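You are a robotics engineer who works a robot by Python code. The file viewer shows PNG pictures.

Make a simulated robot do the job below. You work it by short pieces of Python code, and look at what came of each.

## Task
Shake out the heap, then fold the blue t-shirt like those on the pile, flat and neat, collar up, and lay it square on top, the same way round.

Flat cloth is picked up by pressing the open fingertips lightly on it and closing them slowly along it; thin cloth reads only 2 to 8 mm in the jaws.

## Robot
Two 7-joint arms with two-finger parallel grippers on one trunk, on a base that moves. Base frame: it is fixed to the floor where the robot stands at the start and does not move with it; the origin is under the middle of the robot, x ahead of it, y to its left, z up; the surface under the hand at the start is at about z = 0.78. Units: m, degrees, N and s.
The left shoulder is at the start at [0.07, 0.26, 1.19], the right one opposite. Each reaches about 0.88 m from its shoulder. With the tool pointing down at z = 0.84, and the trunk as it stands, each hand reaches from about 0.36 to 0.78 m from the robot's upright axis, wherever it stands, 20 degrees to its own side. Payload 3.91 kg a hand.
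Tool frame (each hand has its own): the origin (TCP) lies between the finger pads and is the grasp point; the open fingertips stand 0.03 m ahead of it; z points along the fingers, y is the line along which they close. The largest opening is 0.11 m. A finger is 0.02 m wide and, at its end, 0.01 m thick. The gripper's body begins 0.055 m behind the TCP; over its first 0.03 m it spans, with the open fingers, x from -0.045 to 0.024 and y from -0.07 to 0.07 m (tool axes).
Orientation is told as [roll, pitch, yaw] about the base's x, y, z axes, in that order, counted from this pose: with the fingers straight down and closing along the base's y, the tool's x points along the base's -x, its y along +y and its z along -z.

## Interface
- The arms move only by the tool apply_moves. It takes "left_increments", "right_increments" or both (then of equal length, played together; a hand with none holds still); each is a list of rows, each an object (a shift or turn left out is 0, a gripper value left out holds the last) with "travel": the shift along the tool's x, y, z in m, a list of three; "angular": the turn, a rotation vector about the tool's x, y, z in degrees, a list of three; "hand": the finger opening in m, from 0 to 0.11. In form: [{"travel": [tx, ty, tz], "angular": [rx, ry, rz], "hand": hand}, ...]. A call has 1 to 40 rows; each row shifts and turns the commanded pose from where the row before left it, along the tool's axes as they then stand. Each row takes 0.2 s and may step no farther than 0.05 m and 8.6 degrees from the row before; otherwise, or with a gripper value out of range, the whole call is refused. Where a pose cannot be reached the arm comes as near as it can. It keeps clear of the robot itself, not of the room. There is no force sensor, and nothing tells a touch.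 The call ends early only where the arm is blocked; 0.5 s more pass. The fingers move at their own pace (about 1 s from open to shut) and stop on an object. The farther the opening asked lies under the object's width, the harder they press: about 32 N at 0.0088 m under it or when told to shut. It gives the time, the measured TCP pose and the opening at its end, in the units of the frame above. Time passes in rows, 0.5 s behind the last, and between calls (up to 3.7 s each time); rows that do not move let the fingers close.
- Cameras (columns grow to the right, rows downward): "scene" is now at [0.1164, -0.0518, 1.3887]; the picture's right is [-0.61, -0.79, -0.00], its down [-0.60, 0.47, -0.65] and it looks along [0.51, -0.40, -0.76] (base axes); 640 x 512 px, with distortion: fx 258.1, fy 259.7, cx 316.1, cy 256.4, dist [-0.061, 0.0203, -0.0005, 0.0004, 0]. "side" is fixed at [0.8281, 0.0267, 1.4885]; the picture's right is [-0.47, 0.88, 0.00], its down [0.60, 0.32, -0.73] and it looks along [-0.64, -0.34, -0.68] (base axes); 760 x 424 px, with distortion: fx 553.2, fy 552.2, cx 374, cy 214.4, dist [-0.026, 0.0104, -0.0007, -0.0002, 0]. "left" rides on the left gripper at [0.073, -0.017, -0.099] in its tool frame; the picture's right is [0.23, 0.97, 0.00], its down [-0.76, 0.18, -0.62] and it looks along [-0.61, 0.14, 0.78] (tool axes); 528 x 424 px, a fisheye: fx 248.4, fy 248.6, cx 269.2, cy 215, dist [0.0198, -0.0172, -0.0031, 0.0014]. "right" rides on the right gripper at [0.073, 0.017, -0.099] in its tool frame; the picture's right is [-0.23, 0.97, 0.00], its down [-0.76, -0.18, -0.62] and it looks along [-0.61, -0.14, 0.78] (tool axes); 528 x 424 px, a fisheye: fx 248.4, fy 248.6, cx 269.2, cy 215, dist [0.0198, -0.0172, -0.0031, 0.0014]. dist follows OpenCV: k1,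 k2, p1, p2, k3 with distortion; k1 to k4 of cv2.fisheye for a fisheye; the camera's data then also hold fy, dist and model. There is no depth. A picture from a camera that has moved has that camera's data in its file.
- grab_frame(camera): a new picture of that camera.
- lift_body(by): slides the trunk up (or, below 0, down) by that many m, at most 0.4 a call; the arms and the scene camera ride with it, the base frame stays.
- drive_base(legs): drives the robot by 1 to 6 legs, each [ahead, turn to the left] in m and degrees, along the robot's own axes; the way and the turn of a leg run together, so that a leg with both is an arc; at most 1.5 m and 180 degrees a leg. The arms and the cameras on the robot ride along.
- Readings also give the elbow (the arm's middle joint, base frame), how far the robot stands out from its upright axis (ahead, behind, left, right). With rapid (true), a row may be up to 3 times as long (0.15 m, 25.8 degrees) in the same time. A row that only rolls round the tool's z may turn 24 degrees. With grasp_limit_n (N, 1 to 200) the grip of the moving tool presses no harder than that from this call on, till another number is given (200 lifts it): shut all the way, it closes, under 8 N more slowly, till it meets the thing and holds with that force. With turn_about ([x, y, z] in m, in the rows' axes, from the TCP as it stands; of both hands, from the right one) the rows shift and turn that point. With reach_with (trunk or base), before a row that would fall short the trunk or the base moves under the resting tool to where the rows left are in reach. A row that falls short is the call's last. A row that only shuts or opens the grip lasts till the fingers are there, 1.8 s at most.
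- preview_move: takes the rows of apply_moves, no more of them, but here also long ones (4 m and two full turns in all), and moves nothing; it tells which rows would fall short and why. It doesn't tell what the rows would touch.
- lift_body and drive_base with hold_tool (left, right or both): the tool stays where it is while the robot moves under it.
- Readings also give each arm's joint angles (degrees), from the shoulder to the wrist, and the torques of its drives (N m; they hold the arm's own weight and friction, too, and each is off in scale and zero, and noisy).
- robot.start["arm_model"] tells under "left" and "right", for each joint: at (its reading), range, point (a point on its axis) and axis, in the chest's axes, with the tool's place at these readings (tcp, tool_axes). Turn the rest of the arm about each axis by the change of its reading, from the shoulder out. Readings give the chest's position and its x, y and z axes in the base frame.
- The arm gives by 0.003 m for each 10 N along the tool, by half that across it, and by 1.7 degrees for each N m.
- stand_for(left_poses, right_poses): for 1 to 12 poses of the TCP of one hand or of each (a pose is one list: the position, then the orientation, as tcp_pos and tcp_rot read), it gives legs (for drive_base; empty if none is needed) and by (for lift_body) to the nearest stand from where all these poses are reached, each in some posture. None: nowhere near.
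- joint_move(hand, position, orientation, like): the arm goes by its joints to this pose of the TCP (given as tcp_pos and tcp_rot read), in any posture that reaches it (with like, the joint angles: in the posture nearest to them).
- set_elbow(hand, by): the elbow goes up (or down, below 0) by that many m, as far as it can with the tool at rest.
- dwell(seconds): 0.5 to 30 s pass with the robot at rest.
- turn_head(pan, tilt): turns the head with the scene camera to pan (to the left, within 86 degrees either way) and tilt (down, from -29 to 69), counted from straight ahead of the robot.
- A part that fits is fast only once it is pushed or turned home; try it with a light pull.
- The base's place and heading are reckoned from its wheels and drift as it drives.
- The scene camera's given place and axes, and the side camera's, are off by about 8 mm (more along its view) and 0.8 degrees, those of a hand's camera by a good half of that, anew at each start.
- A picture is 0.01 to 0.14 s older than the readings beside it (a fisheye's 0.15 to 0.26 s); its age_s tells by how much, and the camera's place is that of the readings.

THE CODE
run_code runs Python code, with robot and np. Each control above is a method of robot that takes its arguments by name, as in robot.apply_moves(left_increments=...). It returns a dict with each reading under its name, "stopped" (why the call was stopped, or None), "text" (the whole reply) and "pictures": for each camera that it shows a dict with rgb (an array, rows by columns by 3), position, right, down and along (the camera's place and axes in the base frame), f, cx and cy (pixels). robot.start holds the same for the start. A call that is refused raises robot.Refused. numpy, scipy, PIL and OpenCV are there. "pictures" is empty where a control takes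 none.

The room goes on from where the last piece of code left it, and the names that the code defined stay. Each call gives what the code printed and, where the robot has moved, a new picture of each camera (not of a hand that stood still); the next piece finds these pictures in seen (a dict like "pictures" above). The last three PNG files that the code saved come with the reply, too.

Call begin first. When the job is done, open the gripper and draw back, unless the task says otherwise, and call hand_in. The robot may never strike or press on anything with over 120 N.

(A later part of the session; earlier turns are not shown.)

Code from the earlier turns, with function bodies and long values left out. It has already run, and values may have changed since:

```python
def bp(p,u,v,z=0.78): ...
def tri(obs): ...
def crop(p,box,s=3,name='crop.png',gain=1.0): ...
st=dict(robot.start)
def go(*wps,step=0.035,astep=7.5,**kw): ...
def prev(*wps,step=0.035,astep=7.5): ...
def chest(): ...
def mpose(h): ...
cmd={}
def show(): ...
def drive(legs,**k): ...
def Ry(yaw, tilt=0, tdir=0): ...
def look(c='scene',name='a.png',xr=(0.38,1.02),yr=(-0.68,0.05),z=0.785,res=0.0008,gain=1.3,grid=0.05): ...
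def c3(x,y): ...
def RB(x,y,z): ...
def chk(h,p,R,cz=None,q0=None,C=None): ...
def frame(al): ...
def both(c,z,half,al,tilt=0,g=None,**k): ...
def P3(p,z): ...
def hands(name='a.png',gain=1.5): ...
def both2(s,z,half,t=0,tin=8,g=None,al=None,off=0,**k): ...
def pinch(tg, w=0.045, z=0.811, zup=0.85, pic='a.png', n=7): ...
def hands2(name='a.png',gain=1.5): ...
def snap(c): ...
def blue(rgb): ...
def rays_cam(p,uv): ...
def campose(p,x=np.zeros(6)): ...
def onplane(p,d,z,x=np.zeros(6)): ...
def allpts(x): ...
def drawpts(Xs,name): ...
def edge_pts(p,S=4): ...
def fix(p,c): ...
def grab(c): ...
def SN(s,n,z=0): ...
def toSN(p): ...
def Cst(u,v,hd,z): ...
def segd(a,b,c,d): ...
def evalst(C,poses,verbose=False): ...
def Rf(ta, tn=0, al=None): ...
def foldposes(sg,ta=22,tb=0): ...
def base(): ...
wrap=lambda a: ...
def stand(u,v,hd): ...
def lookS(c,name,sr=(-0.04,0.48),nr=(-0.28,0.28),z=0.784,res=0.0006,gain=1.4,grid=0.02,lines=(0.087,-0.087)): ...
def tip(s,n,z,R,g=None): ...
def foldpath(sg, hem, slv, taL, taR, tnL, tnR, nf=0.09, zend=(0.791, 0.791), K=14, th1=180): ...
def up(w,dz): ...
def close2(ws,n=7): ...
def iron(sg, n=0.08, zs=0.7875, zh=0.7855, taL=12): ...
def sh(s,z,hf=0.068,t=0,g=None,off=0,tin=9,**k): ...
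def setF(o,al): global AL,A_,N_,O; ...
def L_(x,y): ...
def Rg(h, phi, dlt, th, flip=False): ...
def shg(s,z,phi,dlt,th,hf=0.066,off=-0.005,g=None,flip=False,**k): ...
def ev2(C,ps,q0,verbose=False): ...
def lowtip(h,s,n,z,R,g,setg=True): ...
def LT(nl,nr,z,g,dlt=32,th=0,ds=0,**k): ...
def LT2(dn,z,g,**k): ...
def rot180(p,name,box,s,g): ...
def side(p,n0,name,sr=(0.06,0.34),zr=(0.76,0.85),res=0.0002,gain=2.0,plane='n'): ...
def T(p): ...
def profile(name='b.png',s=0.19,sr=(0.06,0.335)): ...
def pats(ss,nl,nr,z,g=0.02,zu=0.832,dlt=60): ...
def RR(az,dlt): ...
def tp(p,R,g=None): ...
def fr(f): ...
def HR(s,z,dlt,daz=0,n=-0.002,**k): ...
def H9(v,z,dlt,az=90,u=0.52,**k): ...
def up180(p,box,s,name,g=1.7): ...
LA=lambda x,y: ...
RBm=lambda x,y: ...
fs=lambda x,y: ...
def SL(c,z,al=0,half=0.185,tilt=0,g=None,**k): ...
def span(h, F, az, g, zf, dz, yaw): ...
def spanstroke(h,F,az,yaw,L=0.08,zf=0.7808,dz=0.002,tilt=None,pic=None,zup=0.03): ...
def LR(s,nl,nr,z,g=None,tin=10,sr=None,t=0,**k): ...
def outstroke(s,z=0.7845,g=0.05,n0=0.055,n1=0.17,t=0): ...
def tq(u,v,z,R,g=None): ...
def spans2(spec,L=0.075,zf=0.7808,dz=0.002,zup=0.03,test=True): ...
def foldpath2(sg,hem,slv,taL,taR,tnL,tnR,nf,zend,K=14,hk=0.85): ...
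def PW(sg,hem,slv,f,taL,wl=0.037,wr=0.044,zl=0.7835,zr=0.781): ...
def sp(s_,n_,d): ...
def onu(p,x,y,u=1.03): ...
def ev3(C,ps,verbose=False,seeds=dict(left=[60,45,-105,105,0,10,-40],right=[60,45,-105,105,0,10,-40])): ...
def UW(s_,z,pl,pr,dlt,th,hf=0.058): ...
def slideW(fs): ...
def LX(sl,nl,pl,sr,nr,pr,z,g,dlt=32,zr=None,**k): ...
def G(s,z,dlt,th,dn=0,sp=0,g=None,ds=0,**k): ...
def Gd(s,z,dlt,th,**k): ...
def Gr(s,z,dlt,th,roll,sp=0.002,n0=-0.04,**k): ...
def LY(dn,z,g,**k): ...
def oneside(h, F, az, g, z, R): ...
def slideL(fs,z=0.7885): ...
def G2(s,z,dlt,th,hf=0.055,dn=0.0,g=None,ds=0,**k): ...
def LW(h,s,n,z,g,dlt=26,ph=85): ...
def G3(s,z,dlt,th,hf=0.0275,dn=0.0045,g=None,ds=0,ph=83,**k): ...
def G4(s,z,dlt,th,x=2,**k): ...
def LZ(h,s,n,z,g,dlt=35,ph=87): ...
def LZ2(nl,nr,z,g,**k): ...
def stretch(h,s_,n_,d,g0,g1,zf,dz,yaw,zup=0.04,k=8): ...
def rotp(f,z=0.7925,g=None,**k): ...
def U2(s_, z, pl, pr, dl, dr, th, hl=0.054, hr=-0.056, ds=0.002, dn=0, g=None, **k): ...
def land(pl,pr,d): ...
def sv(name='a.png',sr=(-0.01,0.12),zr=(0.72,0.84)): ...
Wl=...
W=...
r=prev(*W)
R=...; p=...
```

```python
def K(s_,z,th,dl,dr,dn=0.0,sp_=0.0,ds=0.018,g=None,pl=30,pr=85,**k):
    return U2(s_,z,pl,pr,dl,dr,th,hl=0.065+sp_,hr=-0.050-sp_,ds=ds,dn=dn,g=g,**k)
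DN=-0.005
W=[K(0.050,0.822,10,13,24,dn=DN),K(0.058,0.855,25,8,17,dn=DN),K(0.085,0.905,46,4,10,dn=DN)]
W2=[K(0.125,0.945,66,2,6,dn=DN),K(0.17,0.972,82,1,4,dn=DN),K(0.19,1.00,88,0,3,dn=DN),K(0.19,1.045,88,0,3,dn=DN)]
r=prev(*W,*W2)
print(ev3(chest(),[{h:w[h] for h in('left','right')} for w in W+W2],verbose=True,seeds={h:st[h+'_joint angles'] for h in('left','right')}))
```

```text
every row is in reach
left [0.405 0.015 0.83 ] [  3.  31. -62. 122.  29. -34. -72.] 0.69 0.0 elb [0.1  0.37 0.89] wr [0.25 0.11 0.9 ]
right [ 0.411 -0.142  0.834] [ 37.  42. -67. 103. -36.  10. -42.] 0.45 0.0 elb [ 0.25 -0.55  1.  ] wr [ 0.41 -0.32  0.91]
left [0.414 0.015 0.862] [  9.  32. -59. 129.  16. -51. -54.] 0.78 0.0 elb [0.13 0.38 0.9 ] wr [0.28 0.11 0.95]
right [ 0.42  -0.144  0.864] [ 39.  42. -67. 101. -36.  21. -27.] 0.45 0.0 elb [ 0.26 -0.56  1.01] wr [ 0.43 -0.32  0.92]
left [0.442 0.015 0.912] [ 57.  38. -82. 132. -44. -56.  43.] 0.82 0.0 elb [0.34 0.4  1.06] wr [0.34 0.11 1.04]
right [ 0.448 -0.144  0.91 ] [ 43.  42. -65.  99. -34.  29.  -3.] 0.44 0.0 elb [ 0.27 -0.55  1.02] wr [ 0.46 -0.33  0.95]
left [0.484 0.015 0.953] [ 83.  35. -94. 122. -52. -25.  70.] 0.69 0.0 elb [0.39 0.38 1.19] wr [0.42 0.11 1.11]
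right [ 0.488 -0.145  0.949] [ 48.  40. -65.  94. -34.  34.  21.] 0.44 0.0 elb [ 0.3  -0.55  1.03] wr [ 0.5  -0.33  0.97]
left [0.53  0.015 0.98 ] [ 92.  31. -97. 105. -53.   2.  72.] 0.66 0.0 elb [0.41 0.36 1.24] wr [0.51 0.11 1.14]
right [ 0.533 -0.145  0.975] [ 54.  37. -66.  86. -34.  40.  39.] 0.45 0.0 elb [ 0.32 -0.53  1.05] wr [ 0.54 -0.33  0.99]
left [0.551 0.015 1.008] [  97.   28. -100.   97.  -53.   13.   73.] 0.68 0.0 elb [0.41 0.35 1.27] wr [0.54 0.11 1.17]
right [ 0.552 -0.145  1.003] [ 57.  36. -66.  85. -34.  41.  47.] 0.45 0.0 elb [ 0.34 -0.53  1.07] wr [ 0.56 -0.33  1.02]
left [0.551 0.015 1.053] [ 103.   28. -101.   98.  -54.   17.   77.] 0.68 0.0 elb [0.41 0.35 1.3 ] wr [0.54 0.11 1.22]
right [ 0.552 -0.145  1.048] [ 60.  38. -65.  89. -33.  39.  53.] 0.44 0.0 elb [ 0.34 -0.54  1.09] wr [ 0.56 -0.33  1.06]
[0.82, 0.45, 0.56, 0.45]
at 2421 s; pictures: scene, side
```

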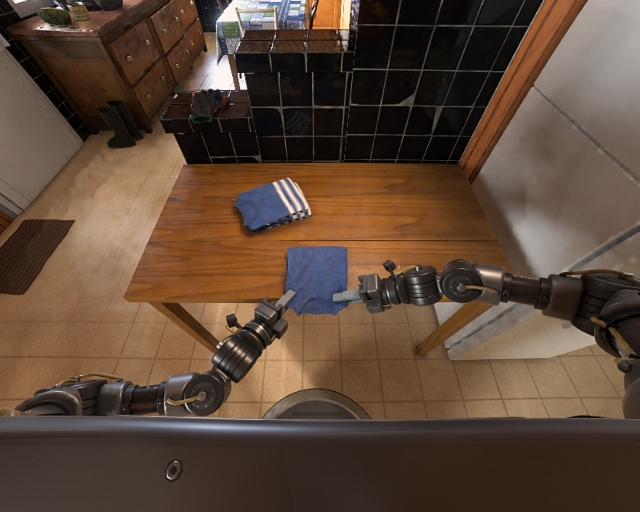

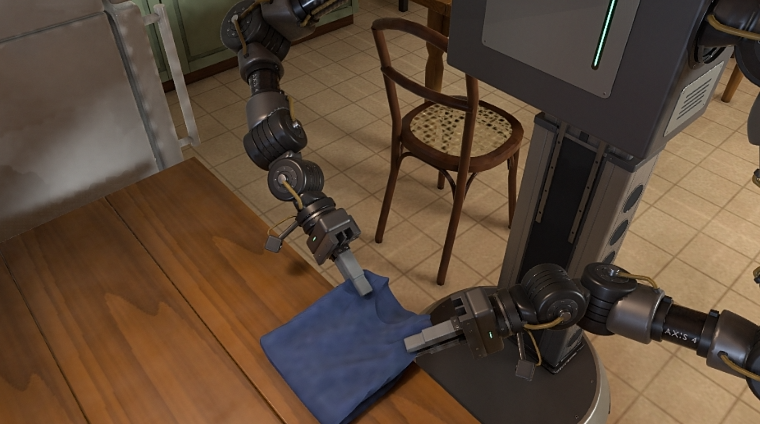

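```python
for w in W:
    go(w,step=0.007,astep=3); show()
crop(grab('left'),(130,0,430,290),3.3,'a.png',2.0)
p=grab('side'); crop(p,(230,200,490,424),4.3,'b.png',1.8)
crop(grab('right'),(110,0,410,290),3.3,'c.png',2.2)
```

```text
left [0.402 0.015 0.828] [  68.3   -5.2 -120. ] err [-3.   0.4 -1.6] w 0.0064 q [ 14  34 -81 121  42 -35 -68] elb [0.15 0.39 0.91]
right [ 0.409 -0.14   0.837] [-65.1  -9.9 175.2] err [-1.5  2.5  2.7] w 0.0071 q [ 50  44 -88 105 -21  12 -36] elb [ 0.28 -0.56  1.04]
t 2422.7 chest [-0.007 -0.062  1.232]
left [0.41  0.015 0.86 ] [  60.1  -12.5 -118. ] err [-3.3 -0.3 -1.7] w 0.0064 q [ 23  37 -81 128  33 -51 -52] elb [0.2  0.4  0.94]
right [ 0.419 -0.141  0.866] [-70.7 -24.8 174.7] err [-1.4  2.9  1.9] w 0.007 q [ 49  44 -84 102 -22  22 -21] elb [ 0.28 -0.56  1.04]
t 2424.7 chest [-0.008 -0.062  1.231]
left [0.44  0.015 0.91 ] [  43.9  -21.5 -112.2] err [-2.4 -0.2 -2.1] w 0.0063 q [ 65  38 -94 132 -34 -55  42] elb [0.35 0.41 1.1 ]
right [ 0.447 -0.142  0.913] [-74.9 -45.6 173. ] err [-0.7  2.8  2.5] w 0.007 q [ 50  43 -78 100 -23  30   2] elb [ 0.29 -0.56  1.05]
t 2427.5 chest [-0.008 -0.061  1.232]
at 2428 s; pictures: scene, right, left, side, a.png, b.png, c.png
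```

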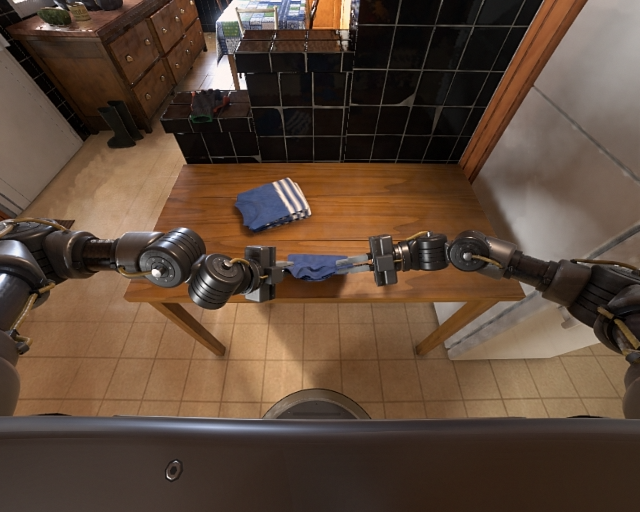

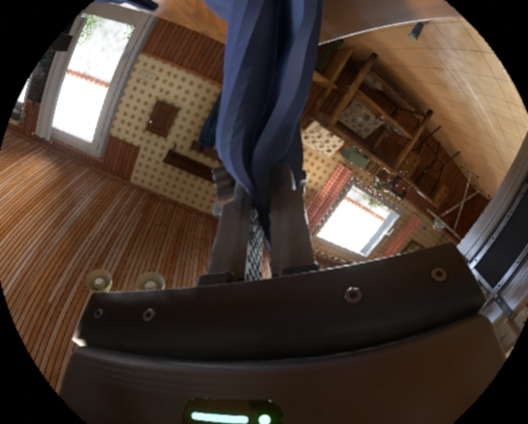

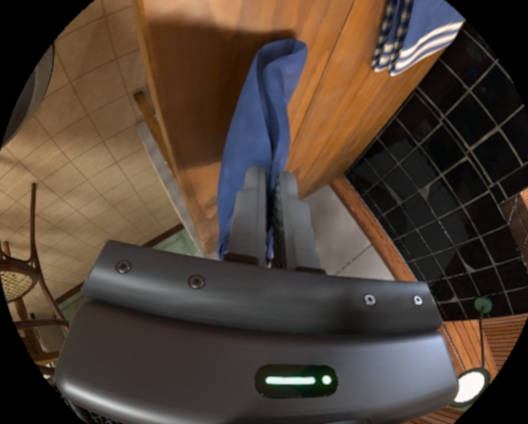

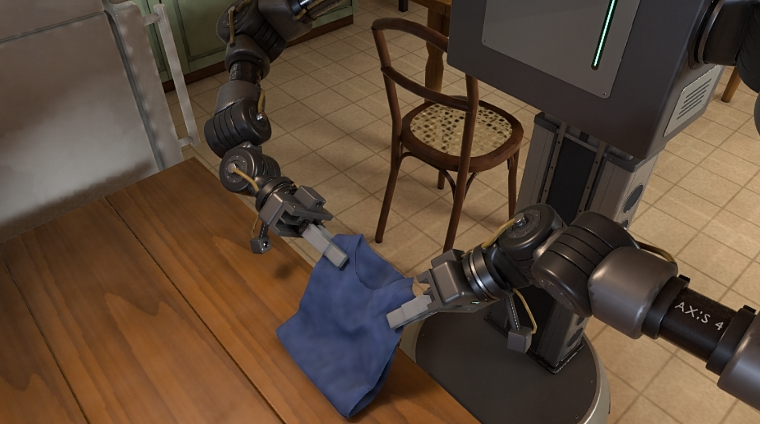

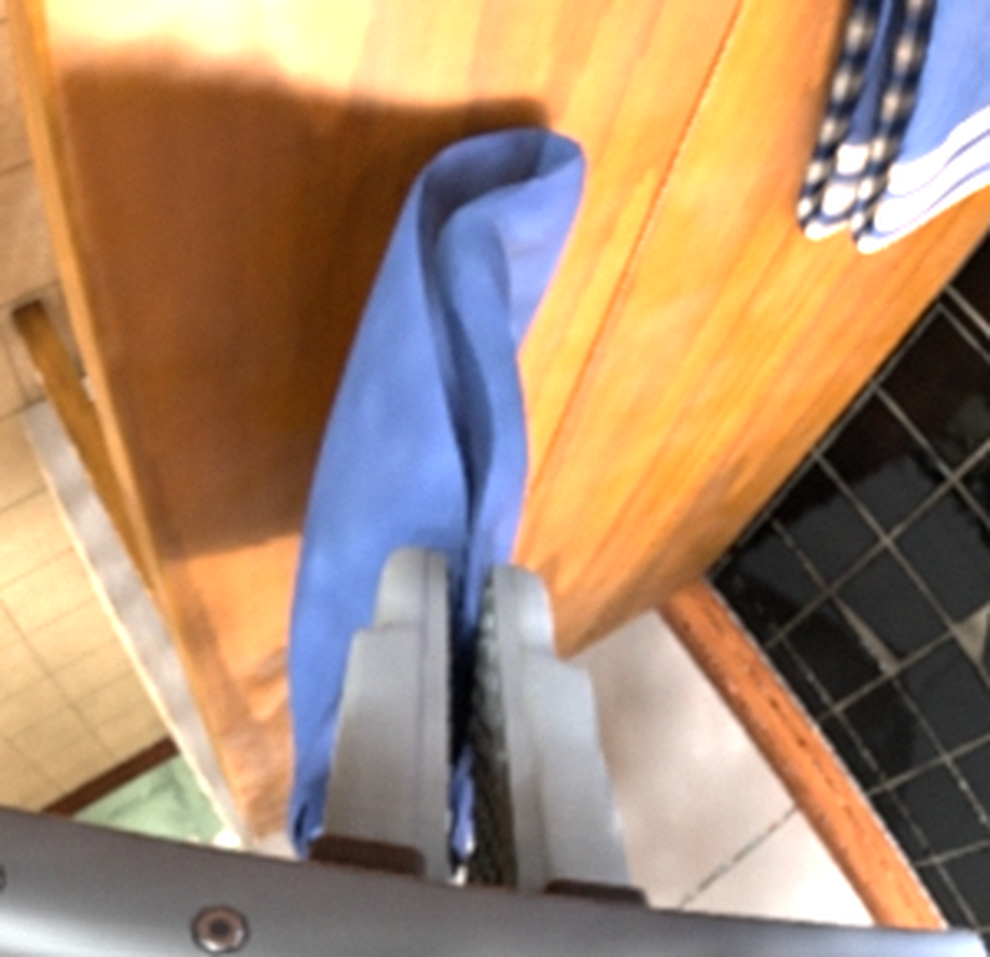

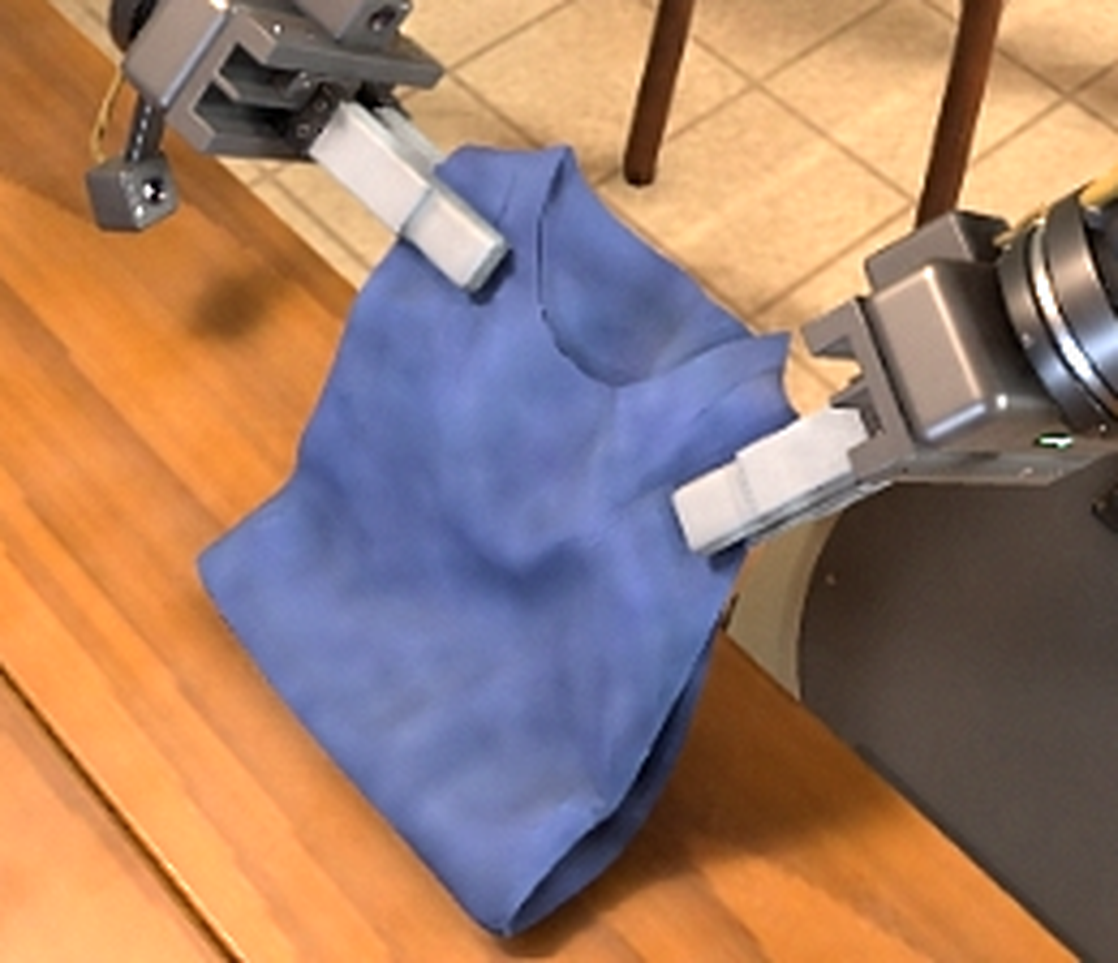

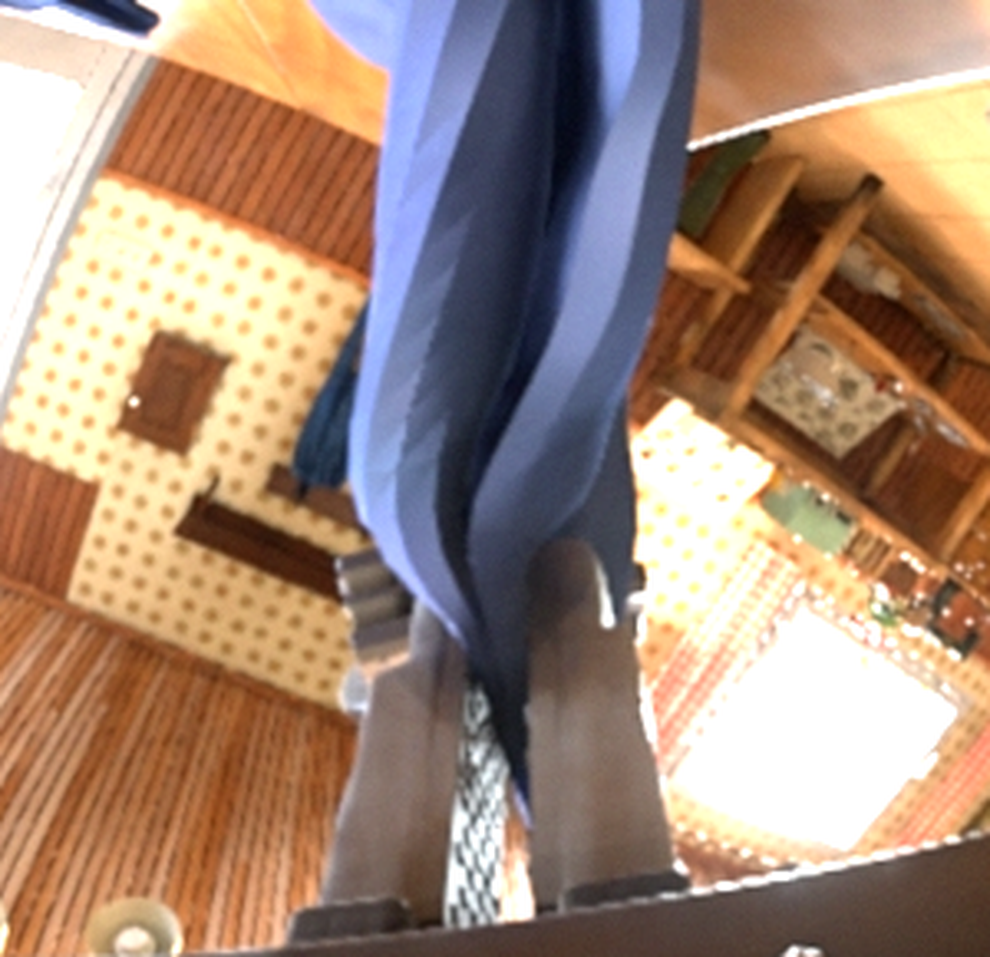

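```python
W2=[K(0.125,0.945,66,2,6,dn=DN,sp_=0.001),K(0.16,0.972,82,1,4,dn=DN,sp_=0.002),K(0.17,1.00,89,0,3,dn=DN,sp_=0.002),K(0.17,1.05,89,0,3,dn=DN,sp_=0.002)]
r=prev(*W2); assert 'short' not in r['text']
go(*W2,dict(left=(None,),n=3),step=0.008,astep=3); show()
p=grab('side'); crop(p,(220,130,480,400),4,'b.png',1.8)
p=grab('scene'); crop(p,(200,130,420,300),5,'a.png',1.4)
hands('c.png',2.0)
```

```text
every row is in reach
left [0.528 0.017 1.056] [  0.8 -30.  -90.9] err [-2.8 -0.1 -2.5] w 0.0062 q [ 97  30 -89 101 -63  14  77] elb [0.41 0.36 1.27]
right [ 0.533 -0.146  1.055] [ -8.4 -85.1 101.2] err [0.3 1.1 2.8] w 0.007 q [ 59  40 -63  95 -33  36  56] elb [ 0.33 -0.55  1.08]
t 2433.9 chest [-0.008 -0.061  1.23 ]
at 2434 s; pictures: scene, right, left, side, b.png, a.png, c.png
```

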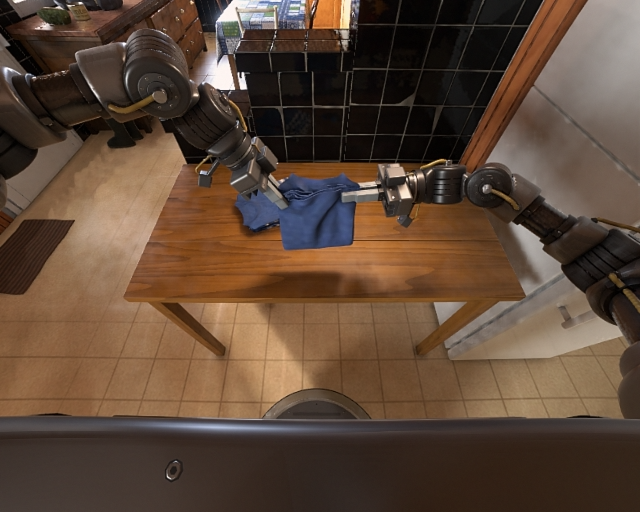

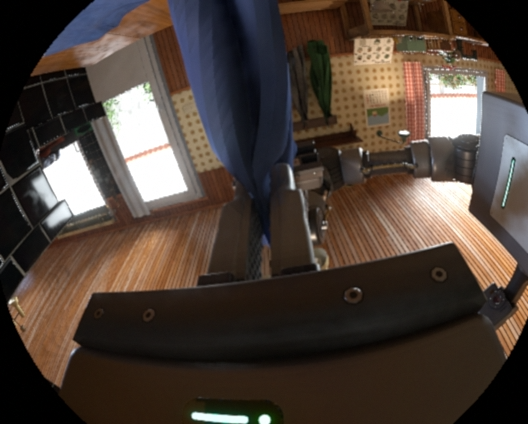

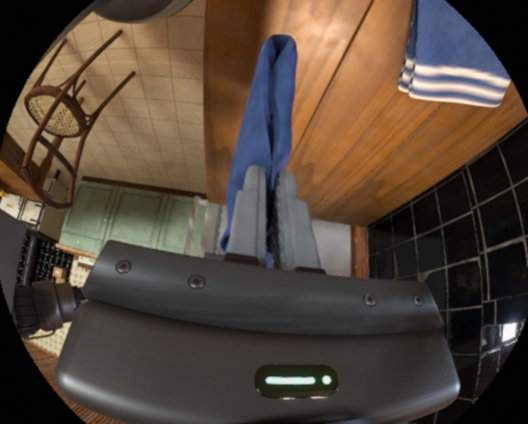

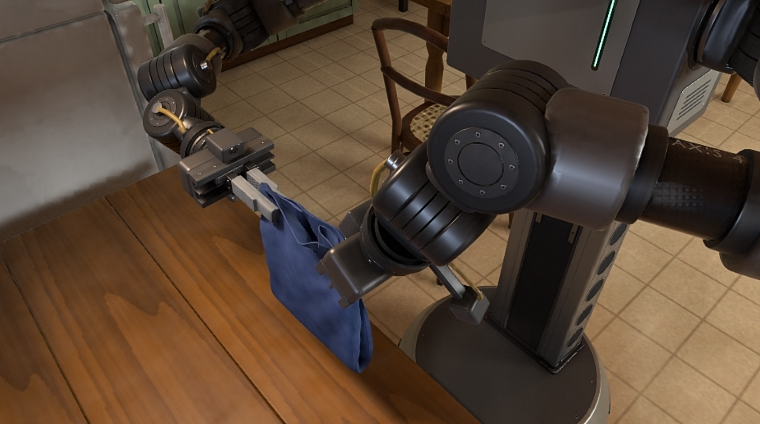

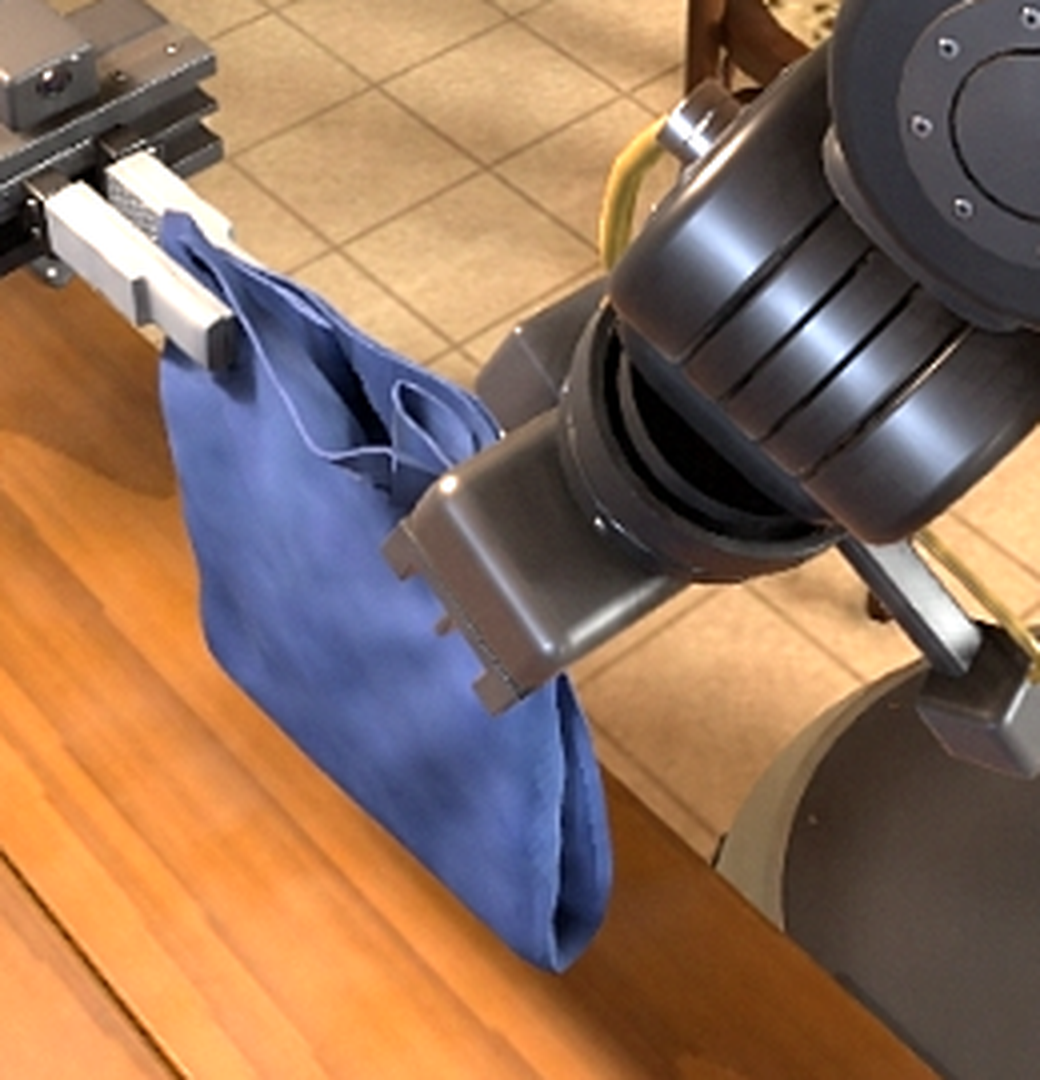

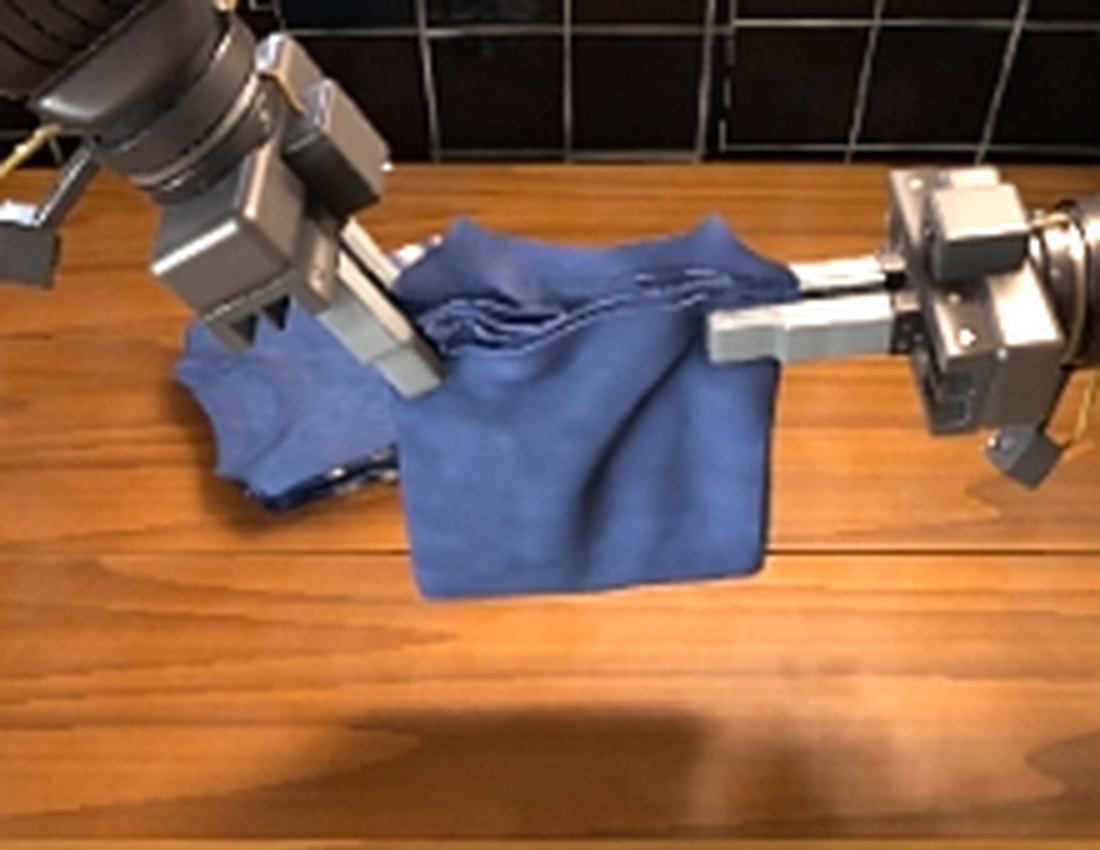

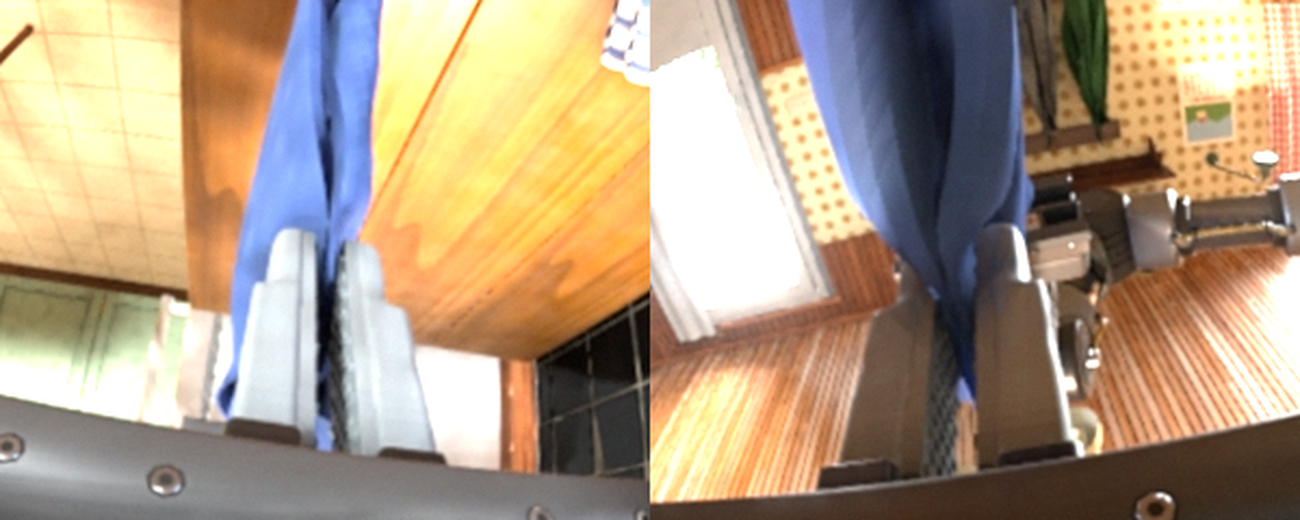

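```python
go(K(0.17,1.06,89,0,3,dn=DN,sp_=0.0045,ds=0.014),dict(left=(None,),n=4),step=0.003); show()
sc=grab('scene'); sd=grab('side'); a=grab('left')
crop(sc,(200,130,420,300),5,'a.png',1.4); crop(sd,(220,130,480,400),4,'b.png',1.8); crop(a,(200,0,360,200),5,'c.png',1.8)
print({k:v for k,v in st.items() if 'stands' in k or 'out' in k or 'reach' in k})
print([k for k in st.keys()])
```

```text
left [0.529 0.02  1.071] [  0.8 -30.  -90.9] err [-2.1  0.1 -1. ] w 0.0062 q [ 98  30 -88 102 -64  15  77] elb [0.41 0.36 1.28]
right [ 0.531 -0.148  1.063] [ -8.3 -85.1 101.5] err [-1.7  1.2  0.4] w 0.007 q [ 59  40 -62  96 -33  36  57] elb [ 0.32 -0.55  1.09]
t 2436.1 chest [-0.008 -0.061  1.23 ]
{'stands out': [0.606, 0.284, 0.488, 0.567], 'left hand out of reach, approached as far as the arm can': 'row 1', "left joints allow a turn about the tool's z of": [260.0, -100.0], "right joints allow a turn about the tool's z of": [130.0, -250.0], 'right hand out of reach, approached as far as the arm can': 'row 1'}
['stopped', 'text', 'time_s', 'left_tcp_pos', 'left_tcp_rot', 'left_grip_width', 'left_joint angles', 'left_joint torques', 'left_elbow', 'right_tcp_pos', 'right_tcp_rot', 'right_grip_width', 'right_joint angles', 'right_joint torques', 'right_elbow', 'trunk travel left (down, up)', 'robot x, y, heading', 'stands out', 'chest position', 'chest axes', 'head pan, tilt', 'pictures', 'arm_model', 'left hand out of reach, approached as far as the arm can', "left joints allow a turn about the tool's z of", "right joints allow a turn about the tool's z of", 'right hand out of reach, approached as far as the arm can', 'stopped in leg 1', 'stopped in row 2 (right hand)']
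at 2436 s; pictures: scene, right, left, side, a.png, b.png, c.png
```

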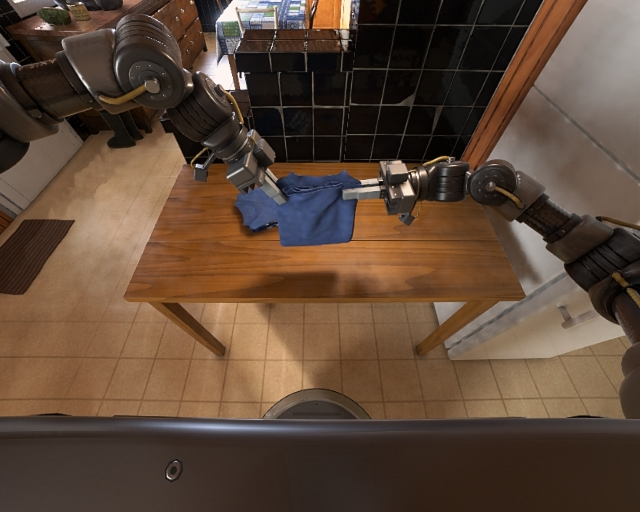

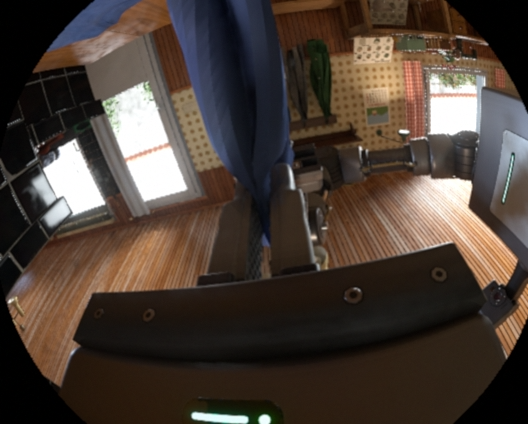

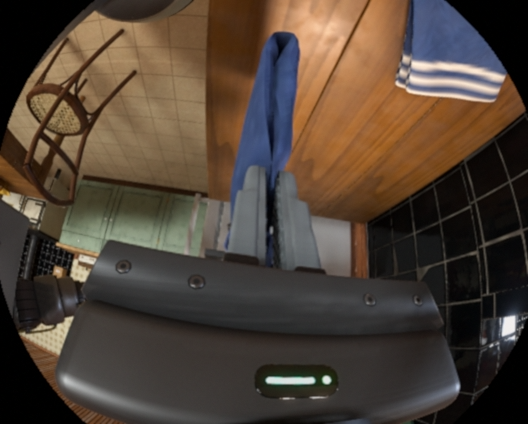

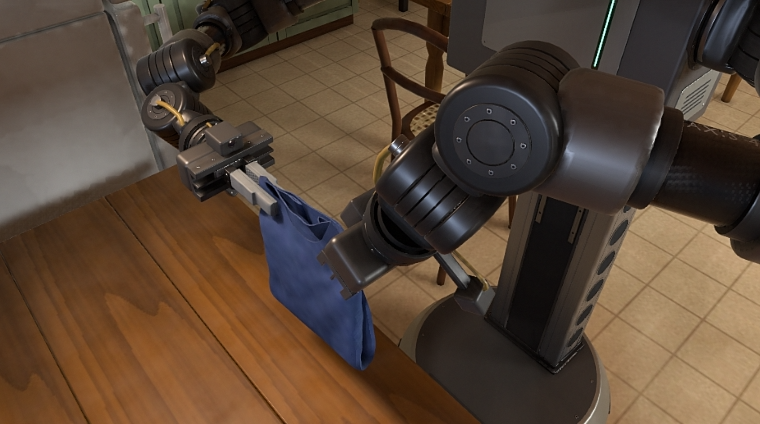

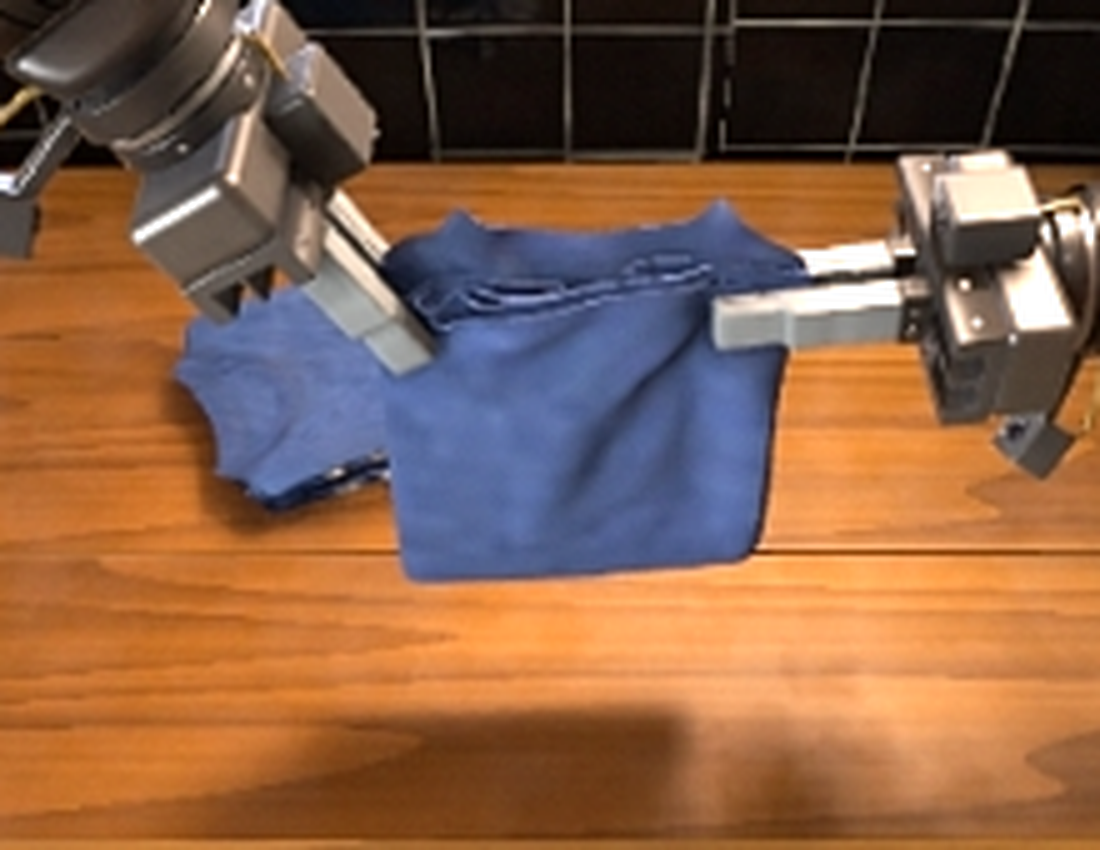

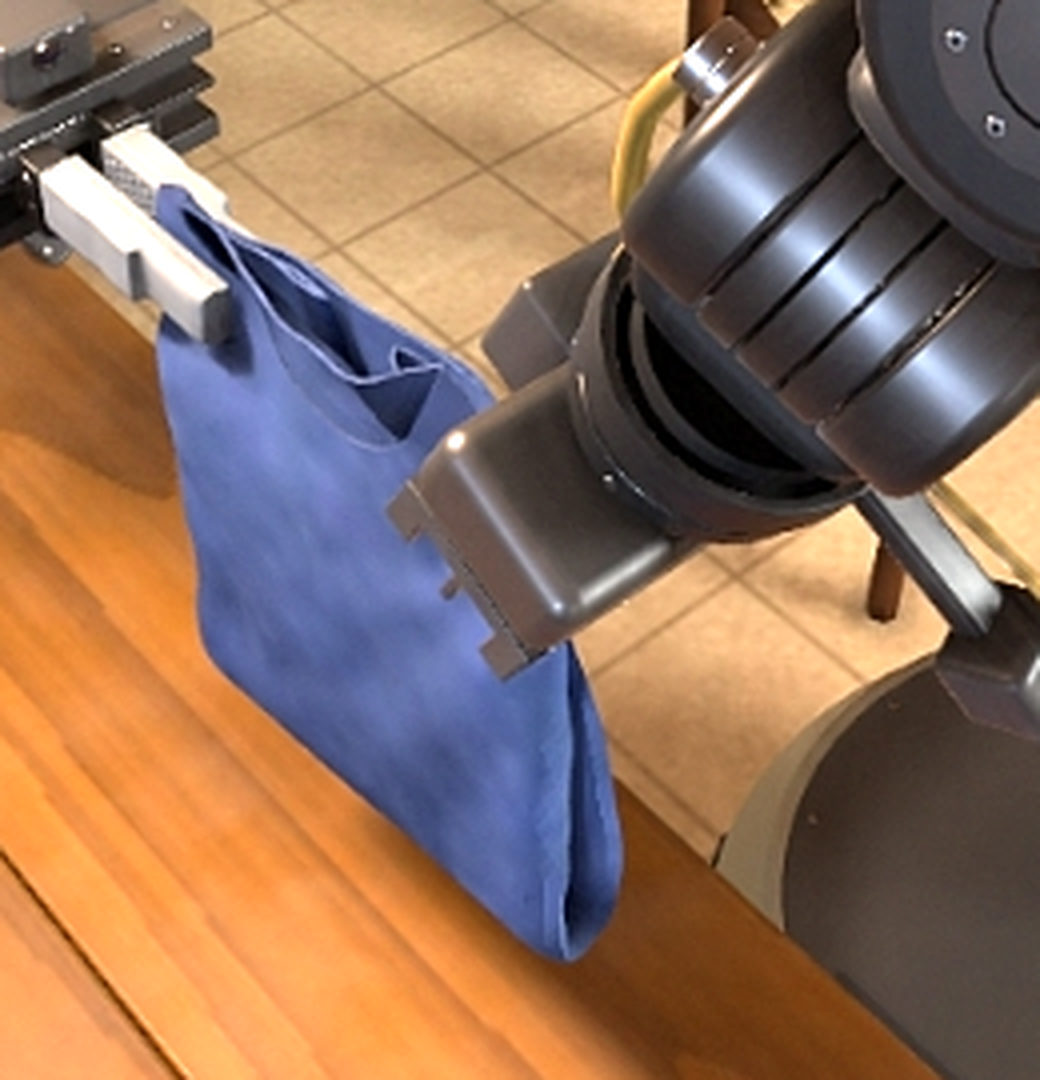

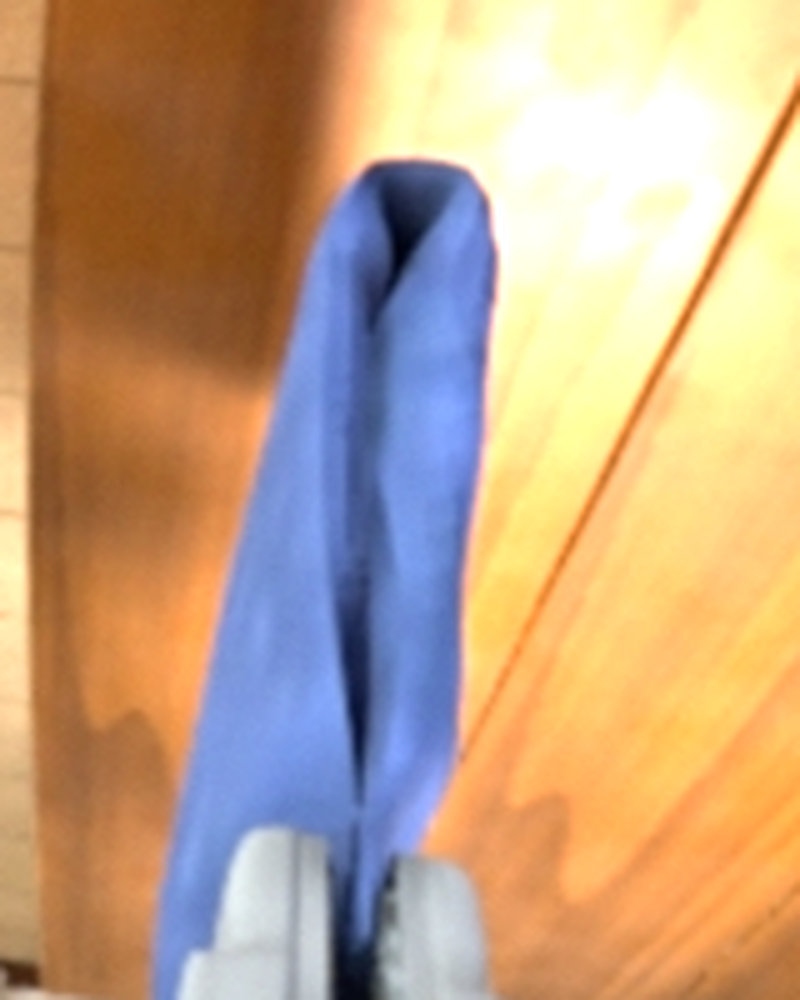

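```python
for nm,obs in [('L',[(sc,200+412/5,130+578/5),(sd,220+568/4,130+960/4),(a,200+420/5,165/5)]),('R',[(sc,200+748/5,130+556/5),(sd,220+212/4,130+660/4)])]:
    P,e=tri(obs); print(nm,toSN(P),P[2],e)
go(K(0.17,1.06,89,0,3,dn=DN,sp_=0.004,ds=0.018),dict(left=(None,),n=3),step=0.003); show()
u0,v0,h0=base(); tu,tv=0.235,0.19
hd=np.degrees(np.arctan2(tv-v0,tu-u0)); print(hd,np.hypot(tu-u0,tv-v0))
r=drive([[0,hd-h0]]); print(r['stopped'],base()); show()
```

```text
L [0.167 0.082] 0.8739337327416755 [array([0.7, 0.2]), array([-0.1, -4.7]), array([ 4.8, -4.6])]
R [ 0.185 -0.095] 0.8660089329881502 [array([-0.6,  0.5]), array([-1.2, -0.8])]
left [0.529 0.017 1.065] [  0.8 -30.  -90.8] err [-2.2 -2.  -2.8] w 0.0062 q [ 98  30 -88 102 -64  15  77] elb [0.41 0.36 1.28]
right [ 0.531 -0.148  1.063] [ -8.3 -85.1 101.4] err [-1.7  0.7  0.3] w 0.007 q [ 59  40 -62  96 -33  36  57] elb [ 0.32 -0.55  1.09]
t 2437.2 chest [-0.008 -0.061  1.23 ]
46.05386011804534 0.3476659879670614
None (np.float64(-0.005598770791005559), np.float64(-0.06412139865621916), 45.7)
left [0.304 0.381 1.066] [  0.9 -30.2 -44.2] err [0. 0. 0.] w 0.0062 q [ 98  30 -88 102 -64  15  77] elb [-0.03  0.53  1.28]
right [0.426 0.27  1.063] [ -6.9 -85.1 146.2] err [0. 0. 0.] w 0.007 q [ 59  40 -62  96 -33  36  58] elb [ 0.58 -0.15  1.08]
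t 2441.2 chest [-0.008 -0.061  1.231]
at 2441 s; pictures: scene, right, left, side
```

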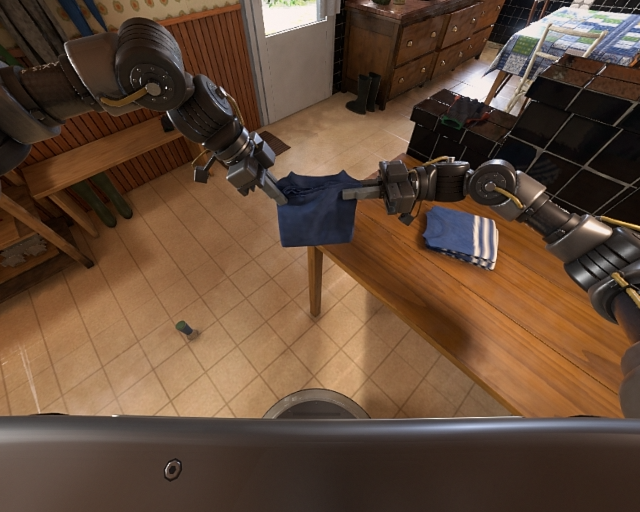

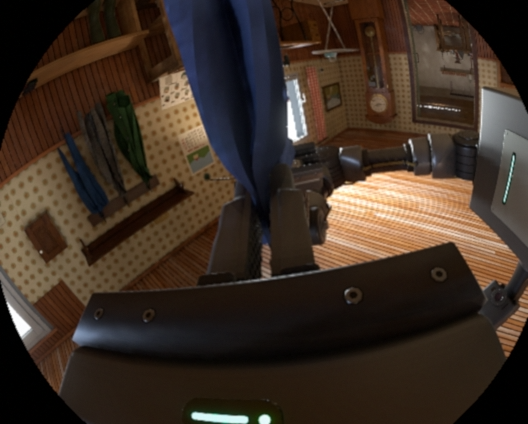

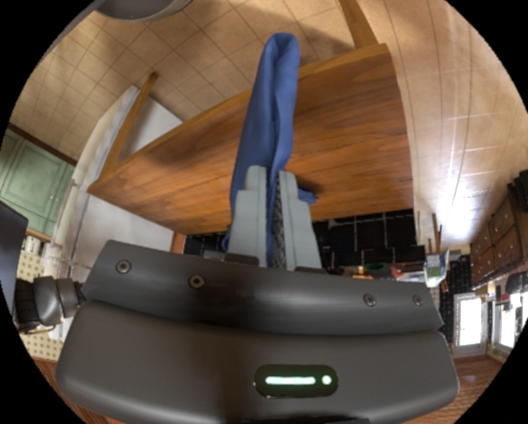

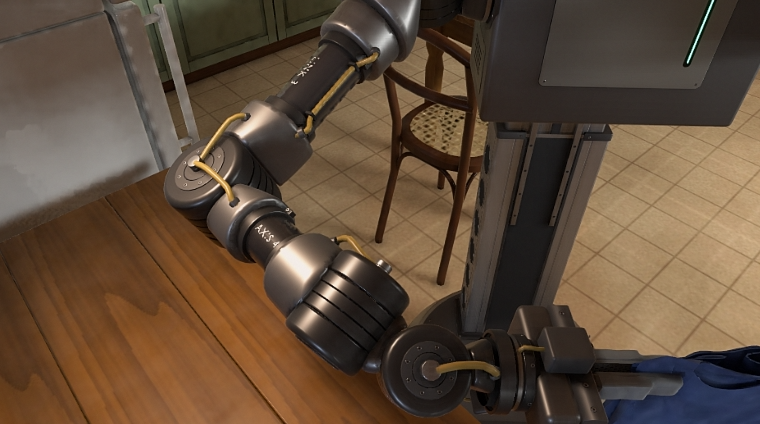

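```python
u0,v0,h0=base(); d=np.hypot(tu-u0,tv-v0)
r=drive([[d-0.06,0]]); print(r['stopped'],base())
sc=grab('scene'); crop(sc,(200,220,440,440),4,'a.png',1.4)
print(np.round(bp(sc,316,380,0.0),3))
```

```text
None (np.float64(0.19382931535872316), np.float64(0.14090357166363332), 45.8)
[0.427 0.387 0.   ]
at 2445 s; pictures: scene, right, left, side, a.png
```

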